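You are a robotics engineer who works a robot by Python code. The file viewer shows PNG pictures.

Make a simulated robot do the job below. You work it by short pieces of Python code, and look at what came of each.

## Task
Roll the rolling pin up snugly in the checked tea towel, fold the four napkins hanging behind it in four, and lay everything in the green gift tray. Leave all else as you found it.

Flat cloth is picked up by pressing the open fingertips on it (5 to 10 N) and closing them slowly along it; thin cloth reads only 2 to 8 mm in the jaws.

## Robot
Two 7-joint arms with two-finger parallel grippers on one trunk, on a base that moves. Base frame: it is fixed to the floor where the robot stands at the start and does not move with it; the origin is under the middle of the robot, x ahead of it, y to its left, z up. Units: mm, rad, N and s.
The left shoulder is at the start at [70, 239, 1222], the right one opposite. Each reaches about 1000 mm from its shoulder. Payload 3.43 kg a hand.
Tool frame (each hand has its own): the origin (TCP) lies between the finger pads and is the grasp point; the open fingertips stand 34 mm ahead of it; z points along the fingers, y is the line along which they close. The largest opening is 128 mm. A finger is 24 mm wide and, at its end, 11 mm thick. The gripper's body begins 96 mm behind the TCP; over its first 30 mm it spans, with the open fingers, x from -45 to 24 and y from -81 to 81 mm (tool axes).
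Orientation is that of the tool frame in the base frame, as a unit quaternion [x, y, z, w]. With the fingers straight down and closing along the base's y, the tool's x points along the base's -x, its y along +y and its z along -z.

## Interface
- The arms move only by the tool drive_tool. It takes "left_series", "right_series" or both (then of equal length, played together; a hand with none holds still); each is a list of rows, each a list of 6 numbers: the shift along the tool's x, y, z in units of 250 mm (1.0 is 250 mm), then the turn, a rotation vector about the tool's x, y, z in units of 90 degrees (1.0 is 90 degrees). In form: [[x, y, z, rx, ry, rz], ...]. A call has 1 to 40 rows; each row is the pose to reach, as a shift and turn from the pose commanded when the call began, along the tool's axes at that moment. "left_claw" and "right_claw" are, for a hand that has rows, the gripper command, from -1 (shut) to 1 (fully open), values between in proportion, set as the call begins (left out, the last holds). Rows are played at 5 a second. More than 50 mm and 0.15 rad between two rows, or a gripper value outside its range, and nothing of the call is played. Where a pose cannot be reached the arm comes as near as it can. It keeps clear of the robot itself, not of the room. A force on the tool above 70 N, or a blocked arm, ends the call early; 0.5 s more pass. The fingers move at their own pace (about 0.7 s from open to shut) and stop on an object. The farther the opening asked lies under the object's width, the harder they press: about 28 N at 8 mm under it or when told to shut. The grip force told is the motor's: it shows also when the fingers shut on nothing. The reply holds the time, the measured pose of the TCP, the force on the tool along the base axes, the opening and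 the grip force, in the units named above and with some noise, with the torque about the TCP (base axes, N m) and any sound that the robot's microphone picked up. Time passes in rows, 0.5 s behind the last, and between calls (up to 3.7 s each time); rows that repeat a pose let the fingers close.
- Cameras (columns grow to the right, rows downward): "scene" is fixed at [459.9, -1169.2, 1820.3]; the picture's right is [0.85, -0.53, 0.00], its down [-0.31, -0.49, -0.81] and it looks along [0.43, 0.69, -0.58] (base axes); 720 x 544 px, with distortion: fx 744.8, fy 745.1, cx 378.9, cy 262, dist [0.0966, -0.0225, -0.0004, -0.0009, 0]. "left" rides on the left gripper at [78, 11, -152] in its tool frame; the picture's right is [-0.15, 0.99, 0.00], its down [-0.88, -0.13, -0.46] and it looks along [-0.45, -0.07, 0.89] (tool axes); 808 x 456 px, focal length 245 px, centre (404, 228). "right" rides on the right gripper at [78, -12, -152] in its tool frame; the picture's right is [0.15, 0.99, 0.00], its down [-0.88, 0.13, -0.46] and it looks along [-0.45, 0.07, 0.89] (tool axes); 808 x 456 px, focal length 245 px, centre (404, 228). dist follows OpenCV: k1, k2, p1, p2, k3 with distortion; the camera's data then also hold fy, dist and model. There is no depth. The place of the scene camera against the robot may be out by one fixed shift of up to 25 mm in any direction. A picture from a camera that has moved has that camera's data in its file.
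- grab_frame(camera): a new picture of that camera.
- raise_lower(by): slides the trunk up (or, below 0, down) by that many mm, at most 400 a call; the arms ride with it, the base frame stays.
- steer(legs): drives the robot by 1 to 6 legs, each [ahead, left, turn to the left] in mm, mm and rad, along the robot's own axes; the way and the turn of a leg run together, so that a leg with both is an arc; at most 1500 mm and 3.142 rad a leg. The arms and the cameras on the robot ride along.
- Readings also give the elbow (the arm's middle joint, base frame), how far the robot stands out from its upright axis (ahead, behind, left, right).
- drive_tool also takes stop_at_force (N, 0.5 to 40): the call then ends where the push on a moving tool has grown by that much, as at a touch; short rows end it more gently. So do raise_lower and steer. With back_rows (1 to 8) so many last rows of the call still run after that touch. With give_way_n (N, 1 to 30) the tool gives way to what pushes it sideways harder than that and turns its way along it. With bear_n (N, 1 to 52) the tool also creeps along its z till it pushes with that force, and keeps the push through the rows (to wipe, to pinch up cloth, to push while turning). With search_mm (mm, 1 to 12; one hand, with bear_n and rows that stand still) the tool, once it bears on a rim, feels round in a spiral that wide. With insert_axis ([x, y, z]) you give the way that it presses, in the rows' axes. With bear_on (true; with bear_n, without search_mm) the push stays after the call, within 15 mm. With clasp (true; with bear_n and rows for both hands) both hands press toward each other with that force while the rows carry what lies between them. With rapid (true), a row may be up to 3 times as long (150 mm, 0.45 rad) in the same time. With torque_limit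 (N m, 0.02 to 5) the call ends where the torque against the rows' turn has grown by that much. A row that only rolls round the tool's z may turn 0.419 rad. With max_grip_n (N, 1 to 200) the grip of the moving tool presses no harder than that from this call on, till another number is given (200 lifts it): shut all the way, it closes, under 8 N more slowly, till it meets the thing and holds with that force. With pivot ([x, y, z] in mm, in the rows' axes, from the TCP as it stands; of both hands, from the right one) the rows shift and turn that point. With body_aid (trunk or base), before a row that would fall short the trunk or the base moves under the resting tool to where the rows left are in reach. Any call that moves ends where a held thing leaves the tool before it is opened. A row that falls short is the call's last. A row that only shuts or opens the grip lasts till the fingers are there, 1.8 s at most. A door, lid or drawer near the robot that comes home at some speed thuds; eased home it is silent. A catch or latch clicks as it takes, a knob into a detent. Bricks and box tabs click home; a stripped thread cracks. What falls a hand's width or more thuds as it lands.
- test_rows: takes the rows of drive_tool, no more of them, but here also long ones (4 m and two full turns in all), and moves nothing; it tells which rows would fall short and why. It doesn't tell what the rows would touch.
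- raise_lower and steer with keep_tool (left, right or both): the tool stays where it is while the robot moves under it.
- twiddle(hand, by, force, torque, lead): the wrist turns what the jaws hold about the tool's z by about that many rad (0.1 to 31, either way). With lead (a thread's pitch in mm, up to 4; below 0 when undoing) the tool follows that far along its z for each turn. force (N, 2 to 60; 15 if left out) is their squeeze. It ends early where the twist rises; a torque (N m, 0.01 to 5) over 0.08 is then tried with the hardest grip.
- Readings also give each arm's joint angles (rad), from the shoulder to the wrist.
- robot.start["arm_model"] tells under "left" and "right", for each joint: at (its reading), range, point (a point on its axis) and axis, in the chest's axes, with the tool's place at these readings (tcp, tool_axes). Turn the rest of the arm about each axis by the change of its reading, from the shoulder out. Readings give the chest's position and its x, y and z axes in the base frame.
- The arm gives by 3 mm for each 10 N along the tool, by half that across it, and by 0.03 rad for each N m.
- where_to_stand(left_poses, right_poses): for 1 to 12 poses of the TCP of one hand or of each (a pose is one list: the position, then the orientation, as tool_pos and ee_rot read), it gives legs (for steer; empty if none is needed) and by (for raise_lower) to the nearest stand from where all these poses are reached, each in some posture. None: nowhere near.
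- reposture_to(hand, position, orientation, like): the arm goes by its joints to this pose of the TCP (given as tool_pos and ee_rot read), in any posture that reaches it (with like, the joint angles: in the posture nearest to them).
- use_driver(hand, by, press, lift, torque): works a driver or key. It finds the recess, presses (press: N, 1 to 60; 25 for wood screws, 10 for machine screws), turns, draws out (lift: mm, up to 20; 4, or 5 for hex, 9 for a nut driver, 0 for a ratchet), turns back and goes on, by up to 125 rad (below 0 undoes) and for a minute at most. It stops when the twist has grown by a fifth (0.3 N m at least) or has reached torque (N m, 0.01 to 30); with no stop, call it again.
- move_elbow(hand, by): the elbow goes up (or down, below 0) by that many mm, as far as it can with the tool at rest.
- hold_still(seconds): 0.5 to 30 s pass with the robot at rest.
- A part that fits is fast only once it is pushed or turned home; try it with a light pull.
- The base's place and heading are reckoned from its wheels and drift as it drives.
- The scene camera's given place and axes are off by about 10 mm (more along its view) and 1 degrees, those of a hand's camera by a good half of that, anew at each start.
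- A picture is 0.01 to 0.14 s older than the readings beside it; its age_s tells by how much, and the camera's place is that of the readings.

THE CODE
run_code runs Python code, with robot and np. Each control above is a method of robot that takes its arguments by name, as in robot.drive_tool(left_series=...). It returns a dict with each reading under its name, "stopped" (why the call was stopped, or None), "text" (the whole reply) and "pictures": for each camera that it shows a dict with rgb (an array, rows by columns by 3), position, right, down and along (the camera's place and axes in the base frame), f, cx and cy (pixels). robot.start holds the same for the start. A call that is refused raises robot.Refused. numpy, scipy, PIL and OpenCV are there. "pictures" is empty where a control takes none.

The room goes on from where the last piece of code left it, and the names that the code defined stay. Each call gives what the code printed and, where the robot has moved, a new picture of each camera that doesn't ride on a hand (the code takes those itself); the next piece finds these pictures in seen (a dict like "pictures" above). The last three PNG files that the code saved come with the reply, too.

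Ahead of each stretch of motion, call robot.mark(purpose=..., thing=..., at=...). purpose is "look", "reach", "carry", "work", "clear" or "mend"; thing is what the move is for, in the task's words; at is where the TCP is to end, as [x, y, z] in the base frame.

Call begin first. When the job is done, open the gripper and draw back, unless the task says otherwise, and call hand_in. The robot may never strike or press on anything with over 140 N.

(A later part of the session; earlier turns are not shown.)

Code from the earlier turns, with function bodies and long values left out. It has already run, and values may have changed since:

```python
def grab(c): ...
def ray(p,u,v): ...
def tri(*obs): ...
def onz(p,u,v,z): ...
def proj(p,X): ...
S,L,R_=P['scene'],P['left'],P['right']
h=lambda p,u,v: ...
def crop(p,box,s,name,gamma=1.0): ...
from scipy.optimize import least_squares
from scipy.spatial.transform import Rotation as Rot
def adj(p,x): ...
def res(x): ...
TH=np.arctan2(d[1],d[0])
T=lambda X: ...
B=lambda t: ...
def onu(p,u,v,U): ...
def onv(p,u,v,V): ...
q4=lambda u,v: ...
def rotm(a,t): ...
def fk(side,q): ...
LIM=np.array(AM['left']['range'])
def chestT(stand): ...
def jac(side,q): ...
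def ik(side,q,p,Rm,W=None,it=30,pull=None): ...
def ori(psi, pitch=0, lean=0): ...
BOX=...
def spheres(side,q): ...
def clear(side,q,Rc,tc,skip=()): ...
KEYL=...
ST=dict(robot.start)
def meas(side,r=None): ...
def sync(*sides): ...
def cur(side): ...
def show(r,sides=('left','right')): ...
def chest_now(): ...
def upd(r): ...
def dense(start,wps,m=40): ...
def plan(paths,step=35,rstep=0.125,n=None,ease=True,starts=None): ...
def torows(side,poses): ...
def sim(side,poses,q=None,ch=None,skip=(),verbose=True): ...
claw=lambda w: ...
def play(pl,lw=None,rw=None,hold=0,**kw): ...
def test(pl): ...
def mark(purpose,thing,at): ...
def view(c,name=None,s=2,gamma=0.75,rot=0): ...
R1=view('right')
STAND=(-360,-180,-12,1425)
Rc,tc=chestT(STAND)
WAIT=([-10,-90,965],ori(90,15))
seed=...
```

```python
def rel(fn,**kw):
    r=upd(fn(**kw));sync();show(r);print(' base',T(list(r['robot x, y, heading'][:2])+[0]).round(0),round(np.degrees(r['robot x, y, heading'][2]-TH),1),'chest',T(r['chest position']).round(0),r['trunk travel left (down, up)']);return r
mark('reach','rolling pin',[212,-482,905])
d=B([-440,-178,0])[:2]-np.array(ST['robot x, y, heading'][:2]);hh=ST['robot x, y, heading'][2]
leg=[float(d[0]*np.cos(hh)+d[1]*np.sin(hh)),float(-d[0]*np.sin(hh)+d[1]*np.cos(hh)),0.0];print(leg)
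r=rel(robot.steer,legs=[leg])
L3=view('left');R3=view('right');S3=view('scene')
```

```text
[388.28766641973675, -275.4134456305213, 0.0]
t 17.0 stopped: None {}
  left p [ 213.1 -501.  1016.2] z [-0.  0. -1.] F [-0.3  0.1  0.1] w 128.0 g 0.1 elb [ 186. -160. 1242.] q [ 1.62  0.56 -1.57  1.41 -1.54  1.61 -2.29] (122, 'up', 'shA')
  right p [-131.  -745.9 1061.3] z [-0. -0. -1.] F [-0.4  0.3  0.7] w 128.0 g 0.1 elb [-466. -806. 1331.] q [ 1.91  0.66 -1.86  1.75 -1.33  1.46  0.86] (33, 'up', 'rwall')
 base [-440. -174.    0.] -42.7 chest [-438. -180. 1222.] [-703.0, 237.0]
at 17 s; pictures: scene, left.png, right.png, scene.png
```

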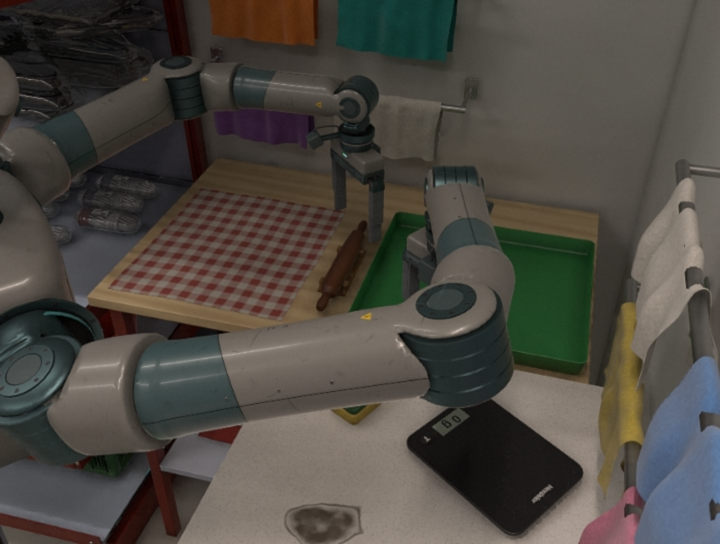

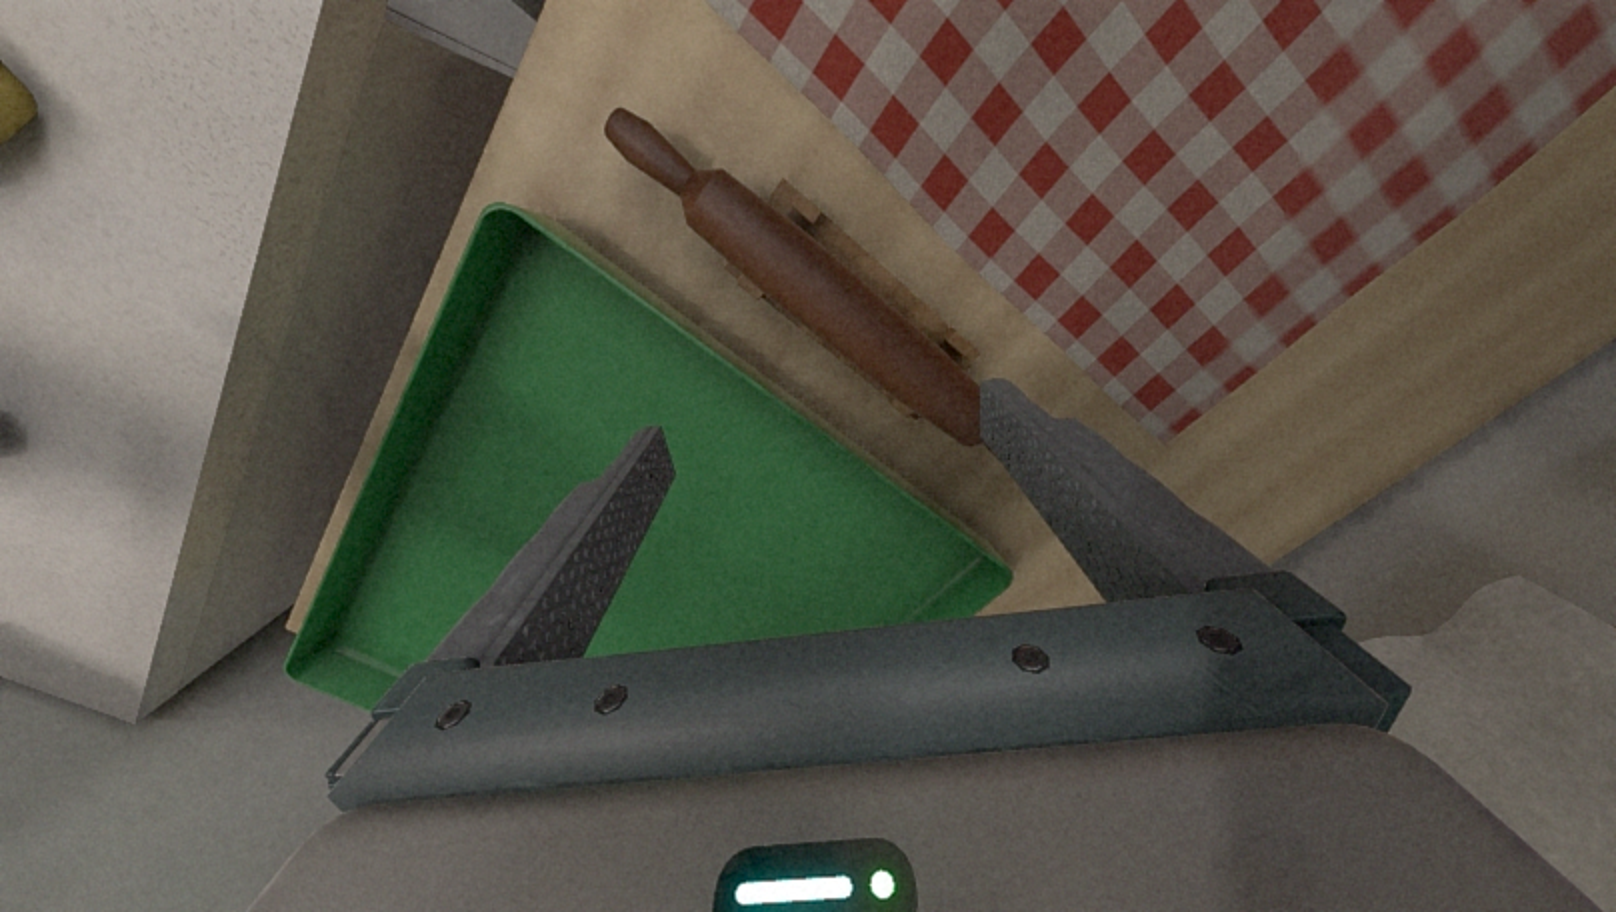

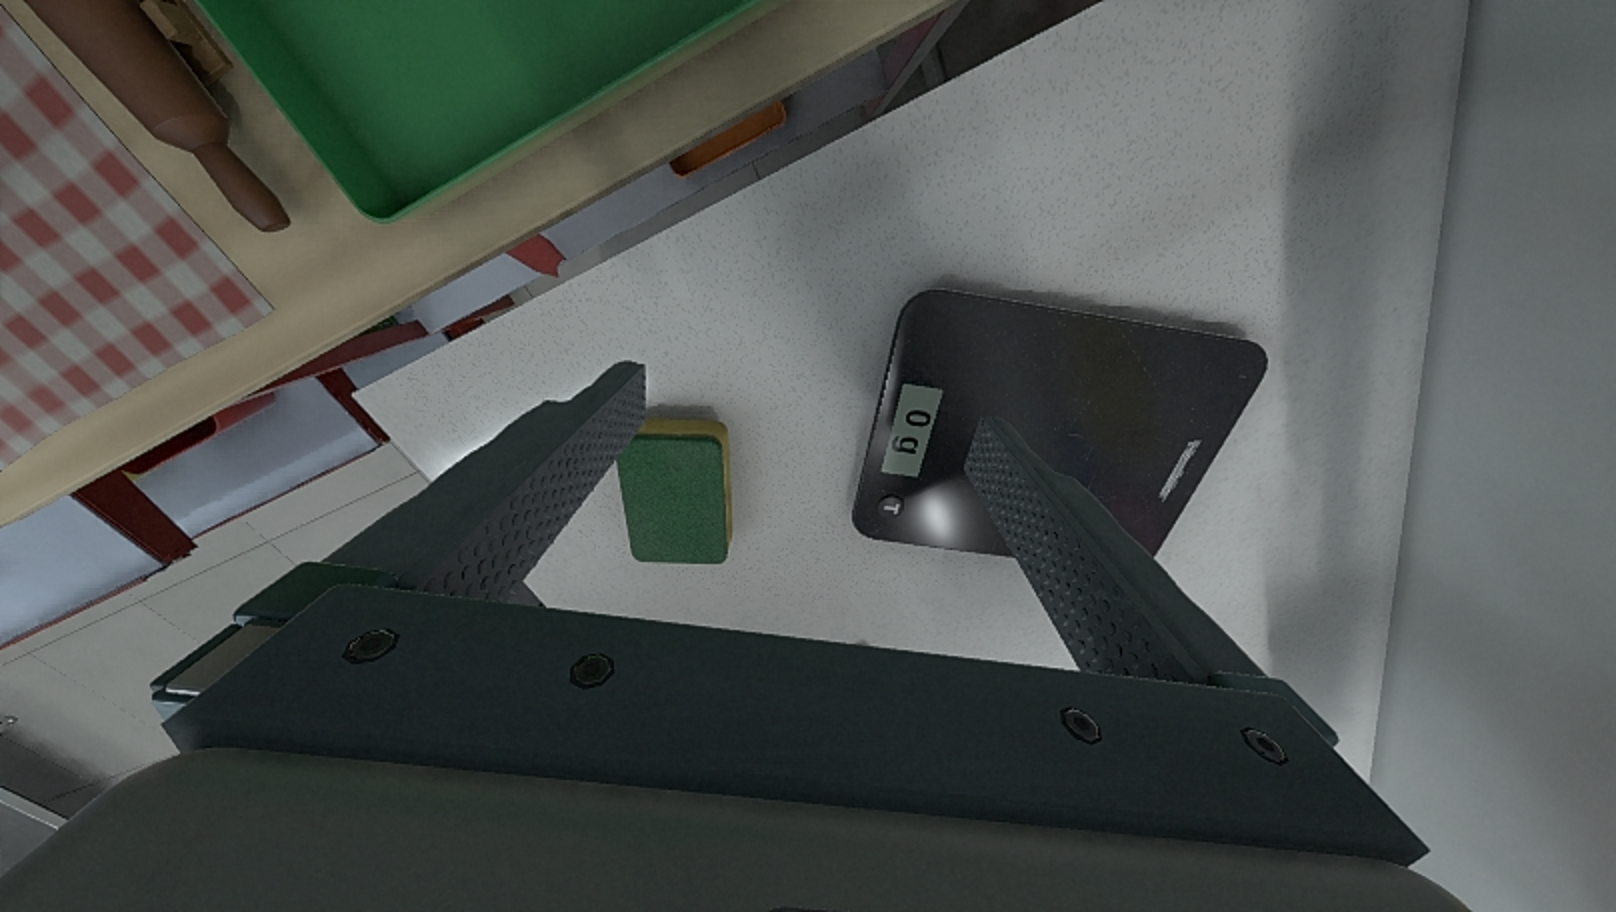

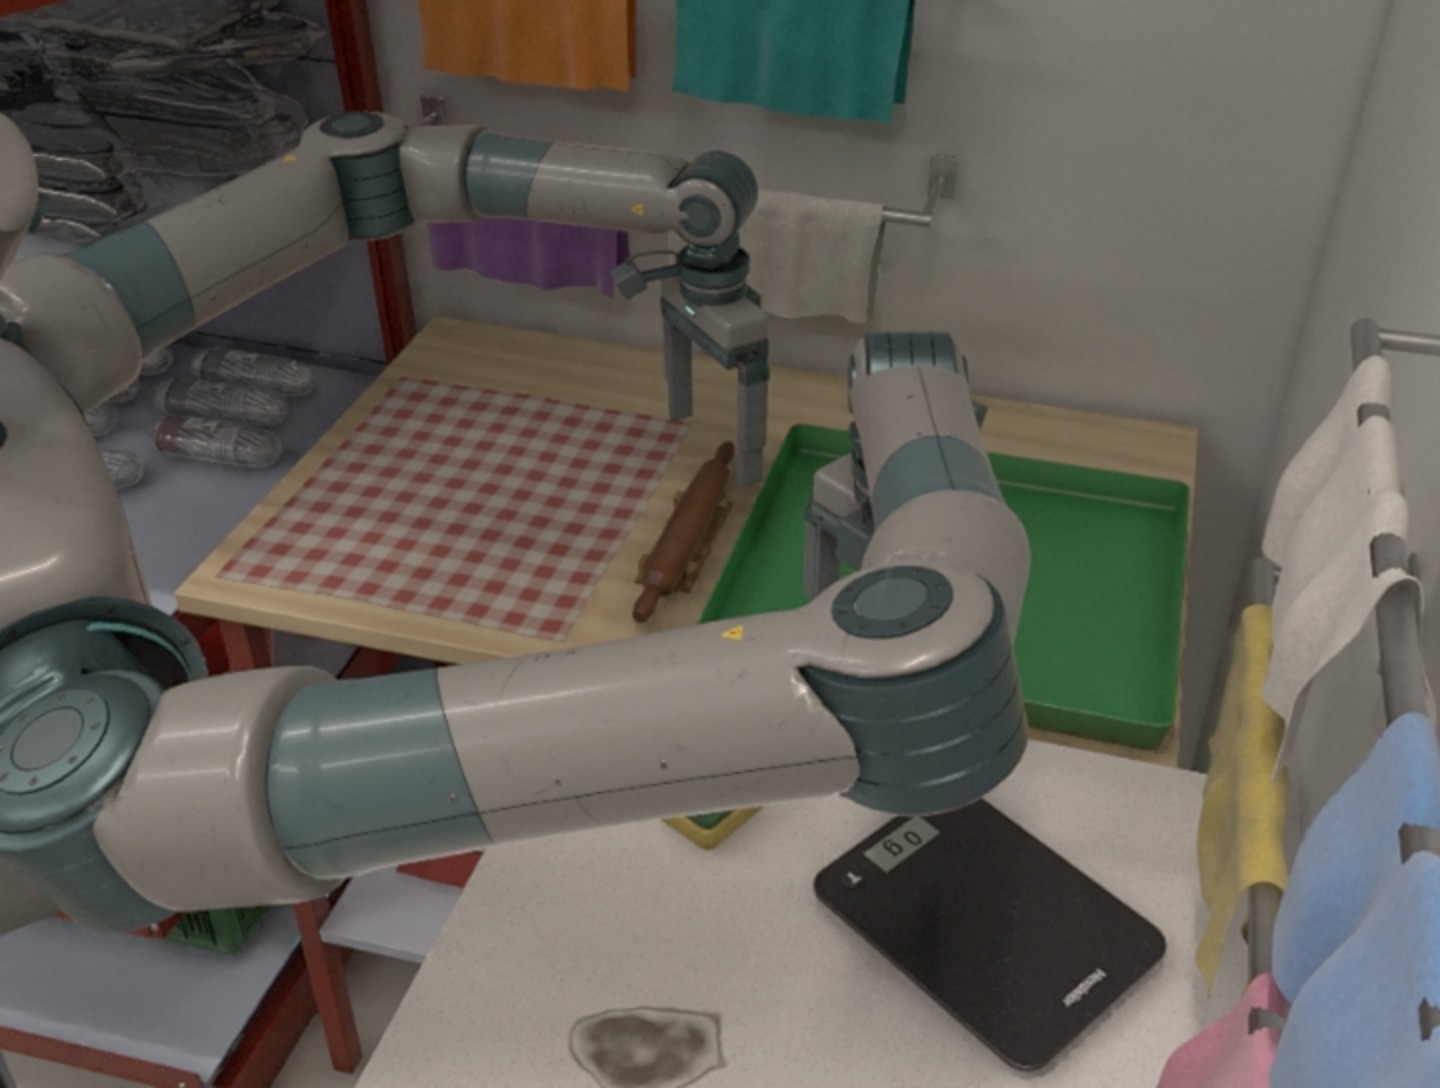

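```python
for p in(L,R_):p['st']=dict(robot.start)
def toolproj(p,side,t):
    P0,M=meas(side,p['st']);return proj(p,P0+M@np.array(t,float))*2+.5
for side,p in(('left',L3),('right',R3)):
    print(side,[toolproj(p,side,t).round(0) for t in[(12,-64,34),(-12,-64,34),(12,64,34),(-12,64,34)]])
def fix(p,side,x):
    P0,M=meas(side,p['st']);return adj(p,np.r_[M@x[:3],M@x[3:6]])
VIEWS={'S':(S,'scene',0),'L':(L,'left',0),'R':(R_,'right',0),'R1':(R1,'right',0),'L3':(L3,'left',1),'R3':(R3,'right',1)}
OBS={'tFL':[('S',178,592),('L',686,162),('R',1393,375),('R1',275,178)],
'wFL':[('S',218,577),('L',707,241),('R',1367,421),('R1',252,100)],
'wBL':[('S',403,379),('R',1409,687)],'wFR':[('S',562,638),('R',976,597),('R3',273,310)],'tBL':[('S',436,318),('R',1444,745)],
'wBR':[('S',690,423),('L3',1163,441)],
'cc':[('S',592,657),('R',902,620),('L',293,671),('R3',352,394)],
'pinF':[('S',640,613),('L3',614,116),('R3',276,226)],
'trayFL':[('L3',492,204),('R3',378,221),('S',697,634)],
'trayBL':[('L3',1012,574),('S',797,426)],'trayFR':[('L3',286,671),('S',1168,727)],
'low':[('R',1057,210),('R1',635,260),('R3',388,440)],'top':[('R',1345,220),('R1',428,327),('R3',160,568)],'leg':[('R',1008,290),('R1',663,172)]}
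FLAT={'tFL','wFL','wBL','wFR','tBL','wBR'}
TIPS={'right':[((12,-64,34),644,364),((-12,-64,34),645,411),((12,64,34),984,418),((-12,64,34),966,465)],'left':[((12,-64,34),661,427),((-12,-64,34),676,471),((12,64,34),980,383),((-12,64,34),980,430)]}
def bundle(nst,zprior=None,wtip=3.0,verbose=True):
    names=list(OBS)
    def cams(x):
        out={}
        for k,(p,c,si) in VIEWS.items():
            if c=='scene':q=adj(p,x[0:6]);
            else:q=fix(p,c,x[6:12] if c=='left' else x[12:18])
            out[k]=q
            if si!=nst-1:
                o=x[19+3*si:22+3*si];Rm=Rot.from_rotvec([0,0,o[2]]).as_matrix()
                if c!='scene':
                    b=np.r_[p['st']['robot x, y, heading'][:2],0]
                    q=adj(q,np.r_[0,0,0,0,0,o[2]]);q['position']=b+Rm@(q['position']-b)+np.r_[o[:2],0];out[k]=q
        return out
    k0=19+3*(nst-1)
    def res(x):
        C=cams(x)
        r=list(x[0:3]/20)+list(x[3:6]/0.015)+list(x[6:9]/4)+list(x[9:12]/0.008)+list(x[12:15]/4)+list(x[15:18]/0.008)
        for si in range(nst-1):r+=list(x[19+3*si:22+3*si]/[8,8,0.015])
        if zprior:r.append((x[18]-zprior)/0.7)
        for side,p in(('left',L3),('right',R3)):
            q=fix(p,side,x[6:12] if side=='left' else x[12:18])
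            for t,u,v in TIPS[side]:r+=list((toolproj(q,side,t)-[u,v])/wtip)
        for i,n in enumerate(names):
            X=x[k0+3*i:k0+3*i+3]
            if n in FLAT:r.append((X[2]-x[18])/0.7)
            for c,u,v in OBS[n]:r+=list((proj(C[c],X)*2+.5-[u,v])/(2 if n in FLAT or n=='cc' else 4))
        return np.array(r)
    x0=np.r_[np.zeros(18),858,np.zeros(3*(nst-1)),np.concatenate([tri(*[h(VIEWS[c][0],u,v) for c,u,v in OBS[n]])[0] for n in names])]
    sol=least_squares(res,x0,x_scale='jac',loss='soft_l1');x=sol.x
    if verbose:
        print('cost',sol.cost.round(1),'z',x[18].round(1));print('S',x[:6].round(3),'\nL',x[6:12].round(3),'\nR',x[12:18].round(3),'\nodo',x[19:k0].round(3))
    return x,{n:x[k0+3*i:k0+3*i+3] for i,n in enumerate(names)},cams(x)
np.set_printoptions(suppress=True,linewidth=170)
XB,PT,CAM=bundle(2)
for n in PT:print(n,T(PT[n]).round(0),[(proj(CAM[c],PT[n])*2+.5-[u,v]).round(0) for c,u,v in OBS[n]])
```

```text
left [array([647., 414.]), array([664., 465.]), array([965., 370.]), array([965., 425.])]
right [array([651., 372.]), array([651., 427.]), array([968., 417.]), array([951., 468.])]
cost 40.6 z 847.6
S [-14.211 -13.174   4.728  -0.013   0.006  -0.005] 
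L [ 3.124 -4.414  1.744  0.002  0.005  0.005] 
R [-6.715 -0.265  9.982  0.007  0.003 -0.006] 
odo [-4.976 10.351 -0.   ]
tFL [ -2.   8. 847.] [array([-0.,  0.]), array([-2.,  0.]), array([ 0., -0.]), array([-2., -0.])]
wFL [ 32. -16. 848.] [array([-0., -1.]), array([ 2., -0.]), array([-0., -1.]), array([ 2., -1.])]
wBL [452. -19. 848.] [array([ 0., -1.]), array([-0., -1.])]
wFR [  31. -398.  848.] [array([0., 2.]), array([-0.,  1.]), array([-1.,  0.])]
tBL [607.   9. 848.] [array([0., 0.]), array([ 0., -0.])]
wBR [ 450. -399.  848.] [array([-0., -0.]), array([-0.,  0.])]
cc [ -43. -461.  905.] [array([-0., -2.]), array([-1., -1.]), array([-0., -0.]), array([ 0., -0.])]
pinF [  58. -470.  874.] [array([-1.,  2.]), array([-0.,  1.]), array([-1.,  1.])]
trayFL [  32. -540.  887.] [array([-0., -1.]), array([-0., -0.]), array([1., 0.])]
trayBL [ 431. -537.  878.] [array([0., 0.]), array([-0.,  1.])]
trayFR [  32. -983.  882.] [array([-0., -1.]), array([ 1., -1.])]
low [-119.  -41.  462.] [array([18., 41.]), array([-0.,  3.]), array([35., -0.])]
top [-104.   63.  758.] [array([-0.,  3.]), array([-5.,  2.]), array([5., 1.])]
leg [ 35. -32. -12.] [array([ 0., -0.]), array([ 0., -0.])]
at 17 s; pictures: none, as the robot has not moved
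```

```python
OBS['low']=OBS['low'][:2];OBS['mid']=[('R',1140,213),('R1',578,277),('R3',388,440)]
XB,PT,CAM=bundle(2,wtip=6)
for n in PT:print(n,T(PT[n]).round(0))
STAND=(-360,-175,-12,1450);Rc,tc=chestT(STAND)
WAIT=([5,-90,950],ori(90,12))
seed=np.array([-0.1,-0.15,0.1,2.2,0,-1.8,-1.4])
q1,e,a=ik('left',seed,Rc.T@(np.array(WAIT[0])-tc),Rc.T@WAIT[1],it=60,pull=seed);print('wait',q1.round(2),round(e),fk('left',q1)[2][3].round(0),fk('left',q1)[0].round(0))
q0=np.array(ST['left_joint angles']);R1c,t1c=chestT((-440,-174,-42.7,1450))
rs=np.array([c for c,_,_ in spheres('right',ST['right_joint angles'])])
def seg(qa,qb,n=9):
    qs=[qa+(qb-qa)*a for a in np.linspace(0,1,n)];ps=np.array([fk('left',q)[0] for q in qs])
    d=ps[-1]-ps[0];Ln=np.linalg.norm(d);d/=Ln;s=np.clip((ps-ps[0])@d,0,Ln)
    dev=np.linalg.norm(ps-ps[0]-s[:,None]*d,axis=1).max()
    dr=min(np.linalg.norm(rs-p,axis=1).min() for p in ps)
    return np.linalg.norm(np.diff(ps,axis=0),axis=1).sum(),dev,min(ps[0,2],ps[-1,2])-ps[:,2].min(),dr,ps,qs
def cost(qa):
    c=0
    for a,b in((q0,qa),(qa,q1)):
        Ln,dev,sink,dr,ps,qs=seg(a,b)
        c+=Ln+5*max(0,dev-130)+5*max(0,sink-20)+5*max(0,330-dr)+60*np.abs(b-a).max()
    return c+3000*np.maximum(0,np.maximum(LIM[:,0]+.1-qa,qa-LIM[:,1]+.1)).sum()
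from scipy.optimize import minimize
best=None
for s in([0.9,0.2,-0.6,1.3,-1.0,0,-1.8],[0.5,0,-0.3,1.0,-0.5,0,-1.8],[1.3,0.4,-1.0,1.0,-1.2,0.2,-1.8]):
    o=minimize(cost,np.array(s),method='Powell',options={'maxfev':1200})
    if best is None or o.fun<best.fun:best=o
qa=best.x;print(qa.round(2),best.fun)
for a,b in((q0,qa),(qa,q1)):
    Ln,dev,sink,dr,ps,qs=seg(a,b);print(round(Ln),round(dev),round(sink),round(dr))
    for q,p in zip(qs,ps):print('   ',(R1c@p+t1c).round(0),(R1c@fk('left',q)[1][:,2]).round(2),clear('left',q,R1c,t1c))
```

```text
cost 15.1 z 849.6
S [-12.613 -13.29    6.36   -0.013   0.006  -0.004] 
L [ 3.604 -4.37   0.813  0.003  0.003  0.004] 
R [-5.54  -0.022  8.106  0.008  0.    -0.006] 
odo [-5.224  8.922  0.001]
tFL [ -2.   8. 849.]
wFL [ 31. -17. 850.]
wBL [451. -18. 850.]
wFR [  31. -398.  850.]
tBL [607.  10. 850.]
wBR [ 449. -399.  850.]
cc [ -42. -461.  907.]
pinF [  59. -470.  877.]
trayFL [  32. -540.  889.]
trayBL [ 430. -537.  880.]
trayFR [  33. -982.  884.]
low [-99.  81. 117.]
top [-105.   61.  761.]
leg [ 32. -34.   0.]
mid [-99.  78. 406.]
wait [-0.29 -0.19 -0.18  2.36 -0.31 -1.89 -1.39] 0 [ -21.  155. -412.] [ 333.  159. -500.]
[ 0.33  1.01 -0.93  2.   -0.59 -0.1  -2.9 ] 929.107147730103
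346 130 0 362
    [ 213. -495. 1251.] [ 0.01 -0.01 -1.  ] (85, 'up', 'shB')
    [ 155. -513. 1192.] [-0.24 -0.18 -0.95] (72, 'up', 'shB')
    [ 104. -523. 1159.] [-0.44 -0.36 -0.82] (57, 'up', 'shB')
    [  67. -527. 1145.] [-0.56 -0.53 -0.64] (41, 'up', 'shB')
    [  50. -524. 1141.] [-0.57 -0.69 -0.45] (29, 'up', 'shB')
    [  52. -513. 1139.] [-0.49 -0.82 -0.29] (22, 'up', 'shB')
    [  68. -492. 1131.] [-0.33 -0.92 -0.19] (21, 'up', 'shB')
    [  94. -459. 1114.] [-0.13 -0.98 -0.16] (24, 'up', 'shB')
    [ 119. -414. 1089.] [ 0.07 -0.98 -0.2 ] (20, 'fore', 'shA')
373 49 0 451
    [ 119. -414. 1089.] [ 0.07 -0.98 -0.2 ] (20, 'fore', 'shA')
    [ 116. -447. 1103.] [ 0.25 -0.96 -0.12] (-18, 'up', 'shA')
    [ 117. -459. 1107.] [ 0.43 -0.9  -0.11] (-62, 'up', 'shA')
    [ 118. -453. 1098.] [ 0.59 -0.79 -0.18] (-33, 'up', 'shA')
    [ 112. -433. 1075.] [ 0.69 -0.65 -0.32] (28, 'up', 'shA')
    [  91. -401. 1041.] [ 0.7 -0.5 -0.5] (96, 'up', 'shA')
    [  52. -364. 1004.] [ 0.62 -0.35 -0.7 ] (159, 'up', 'shA')
    [  -7. -324.  970.] [ 0.44 -0.21 -0.87] (176, 'up', 'shB')
    [ -83. -287.  950.] [ 0.18 -0.11 -0.98] (176, 'up', 'shB')
at 17 s; pictures: none, as the robot has not moved
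```

```python
LO=np.array([b[0] for b in BOX.values()],float);HI=np.array([b[1] for b in BOX.values()],float)
def fclear(side,q,Rc,tc):
    sp=spheres(side,q);C=np.array([c for c,_,_ in sp])@Rc.T+tc;rr=np.array([r for _,r,_ in sp])
    return (np.linalg.norm(np.maximum(0,np.maximum(LO[None]-C[:,None],C[:,None]-HI[None])),axis=2)-rr[:,None]).min()
def cost(qa):
    c=0
    for a,b in((q0,qa),(qa,q1)):
        Ln,dev,sink,dr,ps,qs=seg(a,b,7)
        cl=min(fclear('left',q,R1c,t1c) for q in qs)
        c+=Ln+5*max(0,dev-150)+5*max(0,sink-25)+5*max(0,300-dr)+60*np.abs(b-a).max()+10*max(0,70-cl)
    return c+3000*np.maximum(0,np.maximum(LIM[:,0]+.1-qa,qa-LIM[:,1]+.1)).sum()
out=[]
for s in([0.6,0.1,-0.4,1.3,-0.8,0,-1.8],[0.3,0.3,-0.4,1.6,-0.5,0,-1.8],[1.1,0.5,-0.8,1.0,-1.2,0.3,-1.8]):
    o=minimize(cost,np.array(s),method='Powell',options={'maxfev':900});out.append(o);print(o.x.round(2),round(o.fun))
qa=min(out,key=lambda o:o.fun).x
for a,b in((q0,qa),(qa,q1)):
    Ln,dev,sink,dr,ps,qs=seg(a,b);print(round(Ln),round(dev),round(sink),round(dr))
    for q,p in zip(qs,ps):print('   ',(R1c@p+t1c).round(0),(R1c@fk('left',q)[1][:,2]).round(2),clear('left',q,R1c,t1c))
```

```text
[ 0.33  0.27 -0.5   1.29 -0.77  0.84 -2.9 ] 1135
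[ 0.39  0.3  -1.    1.6  -0.75 -0.   -2.22] 1178
[ 0.8   0.6  -1.02  1.34 -0.61  0.69 -2.9 ] 1004
252 59 0 328
    [ 213. -495. 1251.] [ 0.01 -0.01 -1.  ] (85, 'up', 'shB')
    [ 172. -519. 1217.] [-0.2  -0.12 -0.97] (84, 'up', 'shB')
    [ 134. -541. 1194.] [-0.38 -0.23 -0.9 ] (81, 'up', 'shB')
    [ 105. -560. 1181.] [-0.53 -0.35 -0.77] (78, 'up', 'shB')
    [  85. -577. 1175.] [-0.62 -0.47 -0.63] (74, 'up', 'shB')
    [  78. -591. 1171.] [-0.66 -0.59 -0.46] (71, 'up', 'shB')
    [  84. -601. 1167.] [-0.64 -0.7  -0.31] (70, 'up', 'shB')
    [ 101. -605. 1157.] [-0.56 -0.81 -0.17] (70, 'up', 'shB')
    [ 128. -602. 1140.] [-0.44 -0.9  -0.07] (72, 'up', 'shB')
559 69 0 330
    [ 128. -602. 1140.] [-0.44 -0.9  -0.07] (72, 'up', 'shB')
    [ 101. -643. 1155.] [-0.23 -0.97  0.08] (70, 'up', 'shA')
    [  93. -657. 1163.] [ 0.04 -0.99  0.14] (72, 'up', 'shA')
    [  99. -643. 1153.] [ 0.31 -0.95  0.09] (73, 'up', 'shA')
    [ 104. -604. 1123.] [ 0.53 -0.84 -0.07] (91, 'up', 'shA')
    [  97. -543. 1074.] [ 0.65 -0.69 -0.32] (130, 'up', 'shA')
    [  64. -465. 1020.] [ 0.63 -0.5  -0.6 ] (140, 'body', 'counter')
    [   4. -377.  974.] [ 0.46 -0.29 -0.84] (167, 'body', 'counter')
    [ -83. -287.  950.] [ 0.18 -0.11 -0.98] (176, 'up', 'shB')
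at 17 s; pictures: none, as the robot has not moved
```

```python
def repost(side,q):
    p,M,_,_=fk(side,q);Rc_=np.array(ST['chest axes']).T
    return rel(robot.reposture_to,hand=side,position=[float(v) for v in Rc_@p+ST['chest position']],orientation=[float(v) for v in Rot.from_matrix(Rc_@M).as_quat()],like=[float(v) for v in q])
mark('reach','checked tea towel',[50,-100,885])
r=rel(robot.raise_lower,by=225)
r=repost('left',qa)
```

```text
t 20.4 stopped: None {}
  left p [ 213.6 -501.6 1240.2] z [-0.  0. -1.] F [-0.4 -0.2 -0.3] w 128.0 g 0.2 elb [ 186. -160. 1467.] q [ 1.62  0.56 -1.57  1.41 -1.53  1.6  -2.28] (88, 'up', 'shB')
  right p [-130.5 -746.9 1284.9] z [-0. -0. -1.] F [-0.6 -0.1  0. ] w 128.0 g 0.1 elb [-466. -806. 1556.] q [ 1.91  0.66 -1.86  1.75 -1.33  1.45  0.86] (31, 'up', 'rwall')
 base [-440. -174.    0.] -42.7 chest [-437. -182. 1447.] [-928.0, 12.0]
t 24.2 stopped: None {}
  left p [ 124.5 -604.4 1133.2] z [-0.44 -0.9  -0.07] F [ 1.7 -1.1 -0.1] w 128.0 g 0.1 elb [ 121.  -71. 1198.] q [ 0.78  0.6  -0.99  1.36 -0.65  0.69 -2.88] (75, 'up', 'shA')
  right p [-130.4 -746.2 1285.9] z [-0. -0. -1.] F [-0.9 -0.5  0.4] w 128.0 g 0.1 elb [-466. -806. 1556.] q [ 1.91  0.66 -1.86  1.75 -1.33  1.45  0.86] (32, 'up', 'rwall')
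 base [-440. -174.    0.] -42.7 chest [-437. -181. 1447.] [-928.0, 12.0]
at 24 s; pictures: scene
```

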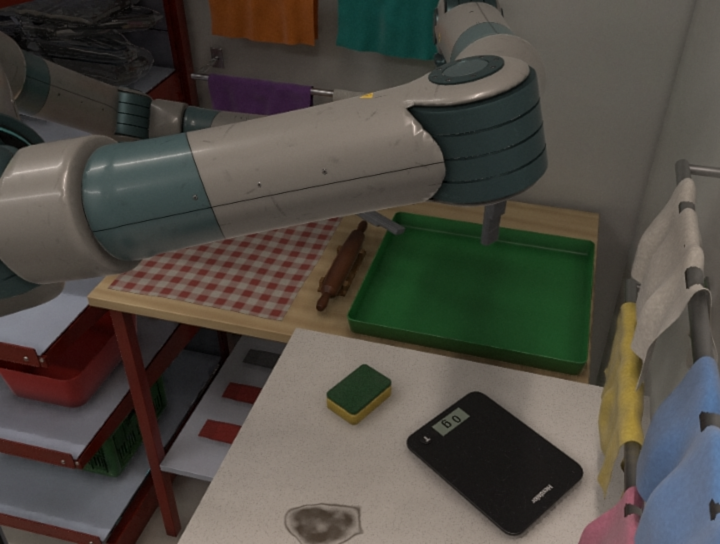

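```python
L4=view('left');R4=view('right')
r=repost('left',q1)
```

```text
Traceback (most recent call last):
  File "code19", line 3, in <module>
    r=repost('left',q1)
  File "code18", line 4, in repost
    return rel(robot.reposture_to,hand=side,position=[float(v) for v in Rc_@p+ST['chest position']],orientation=[float(v) for v in Rot.from_matrix(Rc_@M).as_quat()],like=[float(v) for v in q])
  File "code14", line 3, in rel
    r=upd(fn(**kw));sync();show(r);print(' base',T(list(r['robot x, y, heading'][:2])+[0]).round(0),round(np.degrees(r['robot x, y, heading'][2]-TH),1),'chest',T(r['chest position']).round(0),r['trunk travel left (down, up)']);return r
          ~~^^^^^^
Refused: it found no way there; nothing moved
at 24 s; pictures: scene, left.png, right.png
```

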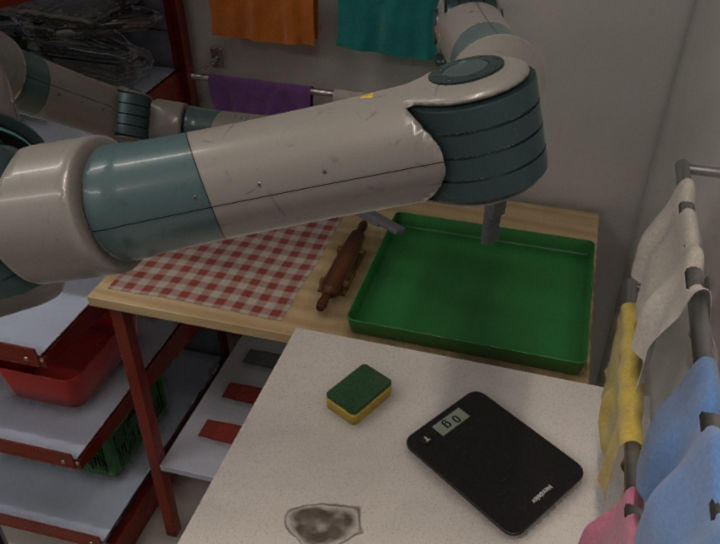

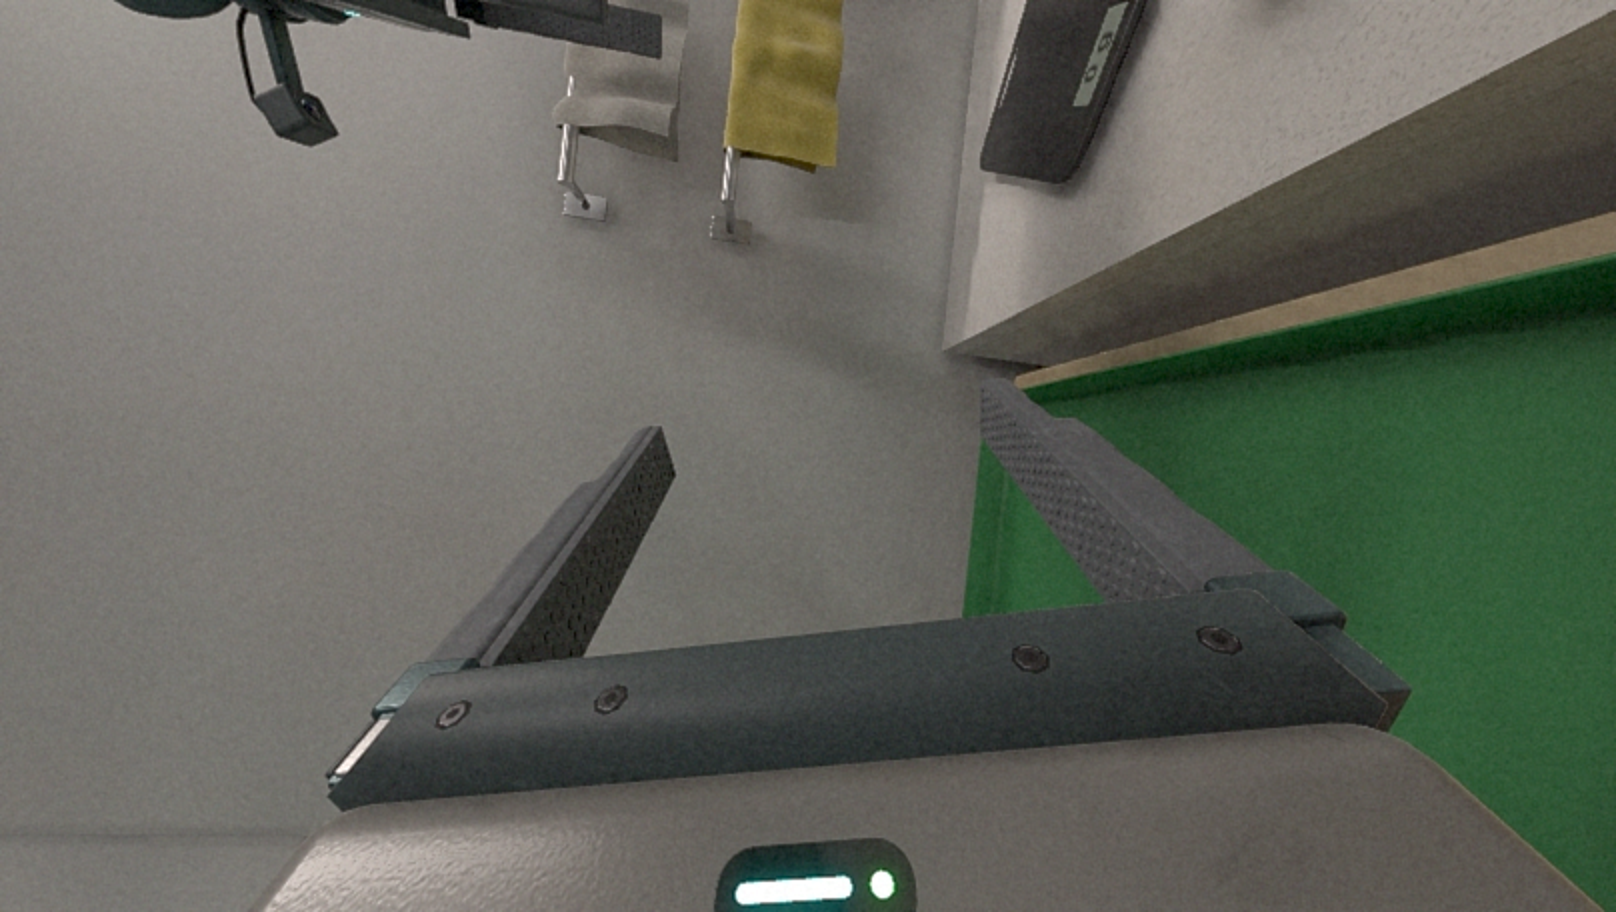

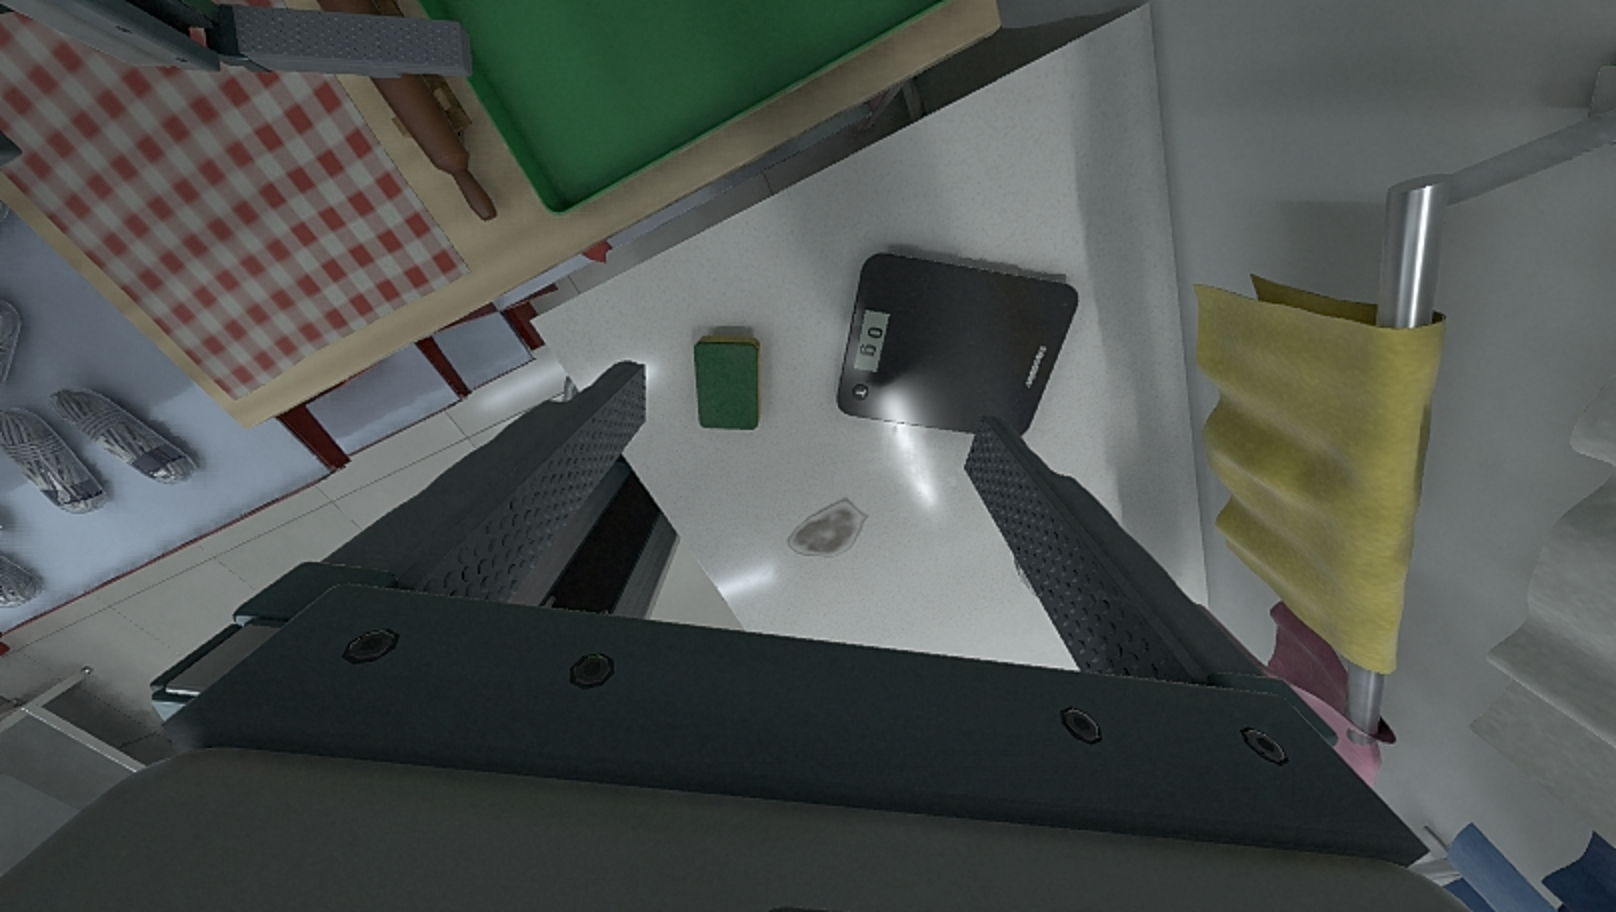

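```python
qa_=np.array(ST['left_joint angles'])
done=False
for pose,j2 in [(WAIT,0.0),(([40,-90,965],ori(90,18)),-0.1),(WAIT,0.2),(([40,-90,965],ori(90,18)),0.1),(([100,-100,1010],ori(90,30)),-0.05)]:
    seed=np.array([-0.1,j2,-0.05-j2,2.2,0,-1.8,-1.4])
    q1,e,a=ik('left',seed,Rc.T@(np.array(pose[0])-tc),Rc.T@pose[1],it=60,pull=seed)
    Ln,dev,sink,dr,ps,qs=seg(qa_,q1);cl=min(fclear('left',q,R1c,t1c) for q in qs)
    print(q1.round(2),round(e),fk('left',q1)[2][3].round(0),round(dev),round(cl))
    if cl<40:continue
    try:
        r=repost('left',q1);done=True;break
    except robot.Refused as ex:print(ex)
```

```text
[-0.27 -0.11 -0.24  2.36 -0.26 -1.92 -1.29] 0 [ -16.  186. -418.] 58 61
t 29.5 stopped: None {}
  left p [ -86.4 -289.3  944.8] z [ 0.18 -0.1  -0.98] F [-0.7 -0.  -0.3] w 128.0 g 0.1 elb [-320.  -25. 1029.] q [-0.27 -0.09 -0.25  2.37 -0.25 -1.92 -1.26] (181, 'up', 'shB')
  right p [-131.3 -747.1 1285.8] z [-0. -0. -1.] F [-0.4 -0.  -0.1] w 128.0 g 0.0 elb [-464. -806. 1556.] q [ 1.9   0.66 -1.86  1.74 -1.33  1.45  0.85] (32, 'up', 'rwall')
 base [-440. -174.    0.] -42.7 chest [-440. -180. 1448.] [-928.0, 12.0]
at 29 s; pictures: scene
```

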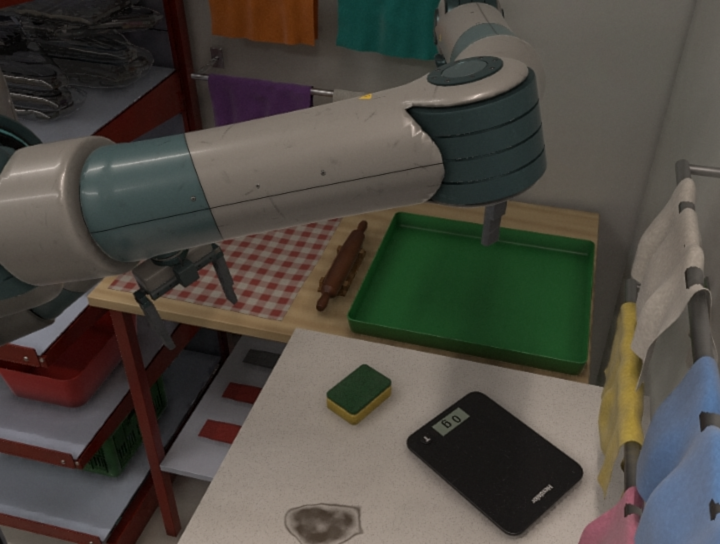

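```python
mark('reach','rolling pin',[212,-472,890])
r=rel(robot.steer,legs=[[79.0,44.0,0.536]])
L5=view('left');R5=view('right')
```

```text
t 32.2 stopped: None {}
  left p [  9.2 -93.4 945.2] z [ 0.2   0.   -0.98] F [-0.4 -0.1 -0.2] w 128.0 g 0.0 elb [-324.   19. 1029.] q [-0.27 -0.09 -0.25  2.37 -0.25 -1.92 -1.26] (35, 'cam', 'shA')
  right p [ 197.6 -513.1 1286.1] z [ 0.  0. -1.] F [-0.3 -0.2  0.8] w 128.0 g 0.0 elb [ -61. -730. 1556.] q [ 1.9   0.66 -1.86  1.74 -1.33  1.45  0.85] (108, 'up', 'rwall')
 base [-353. -175.    0.] -13.0 chest [-352. -174. 1448.] [-928.0, 12.0]
at 32 s; pictures: scene, left.png, right.png
```

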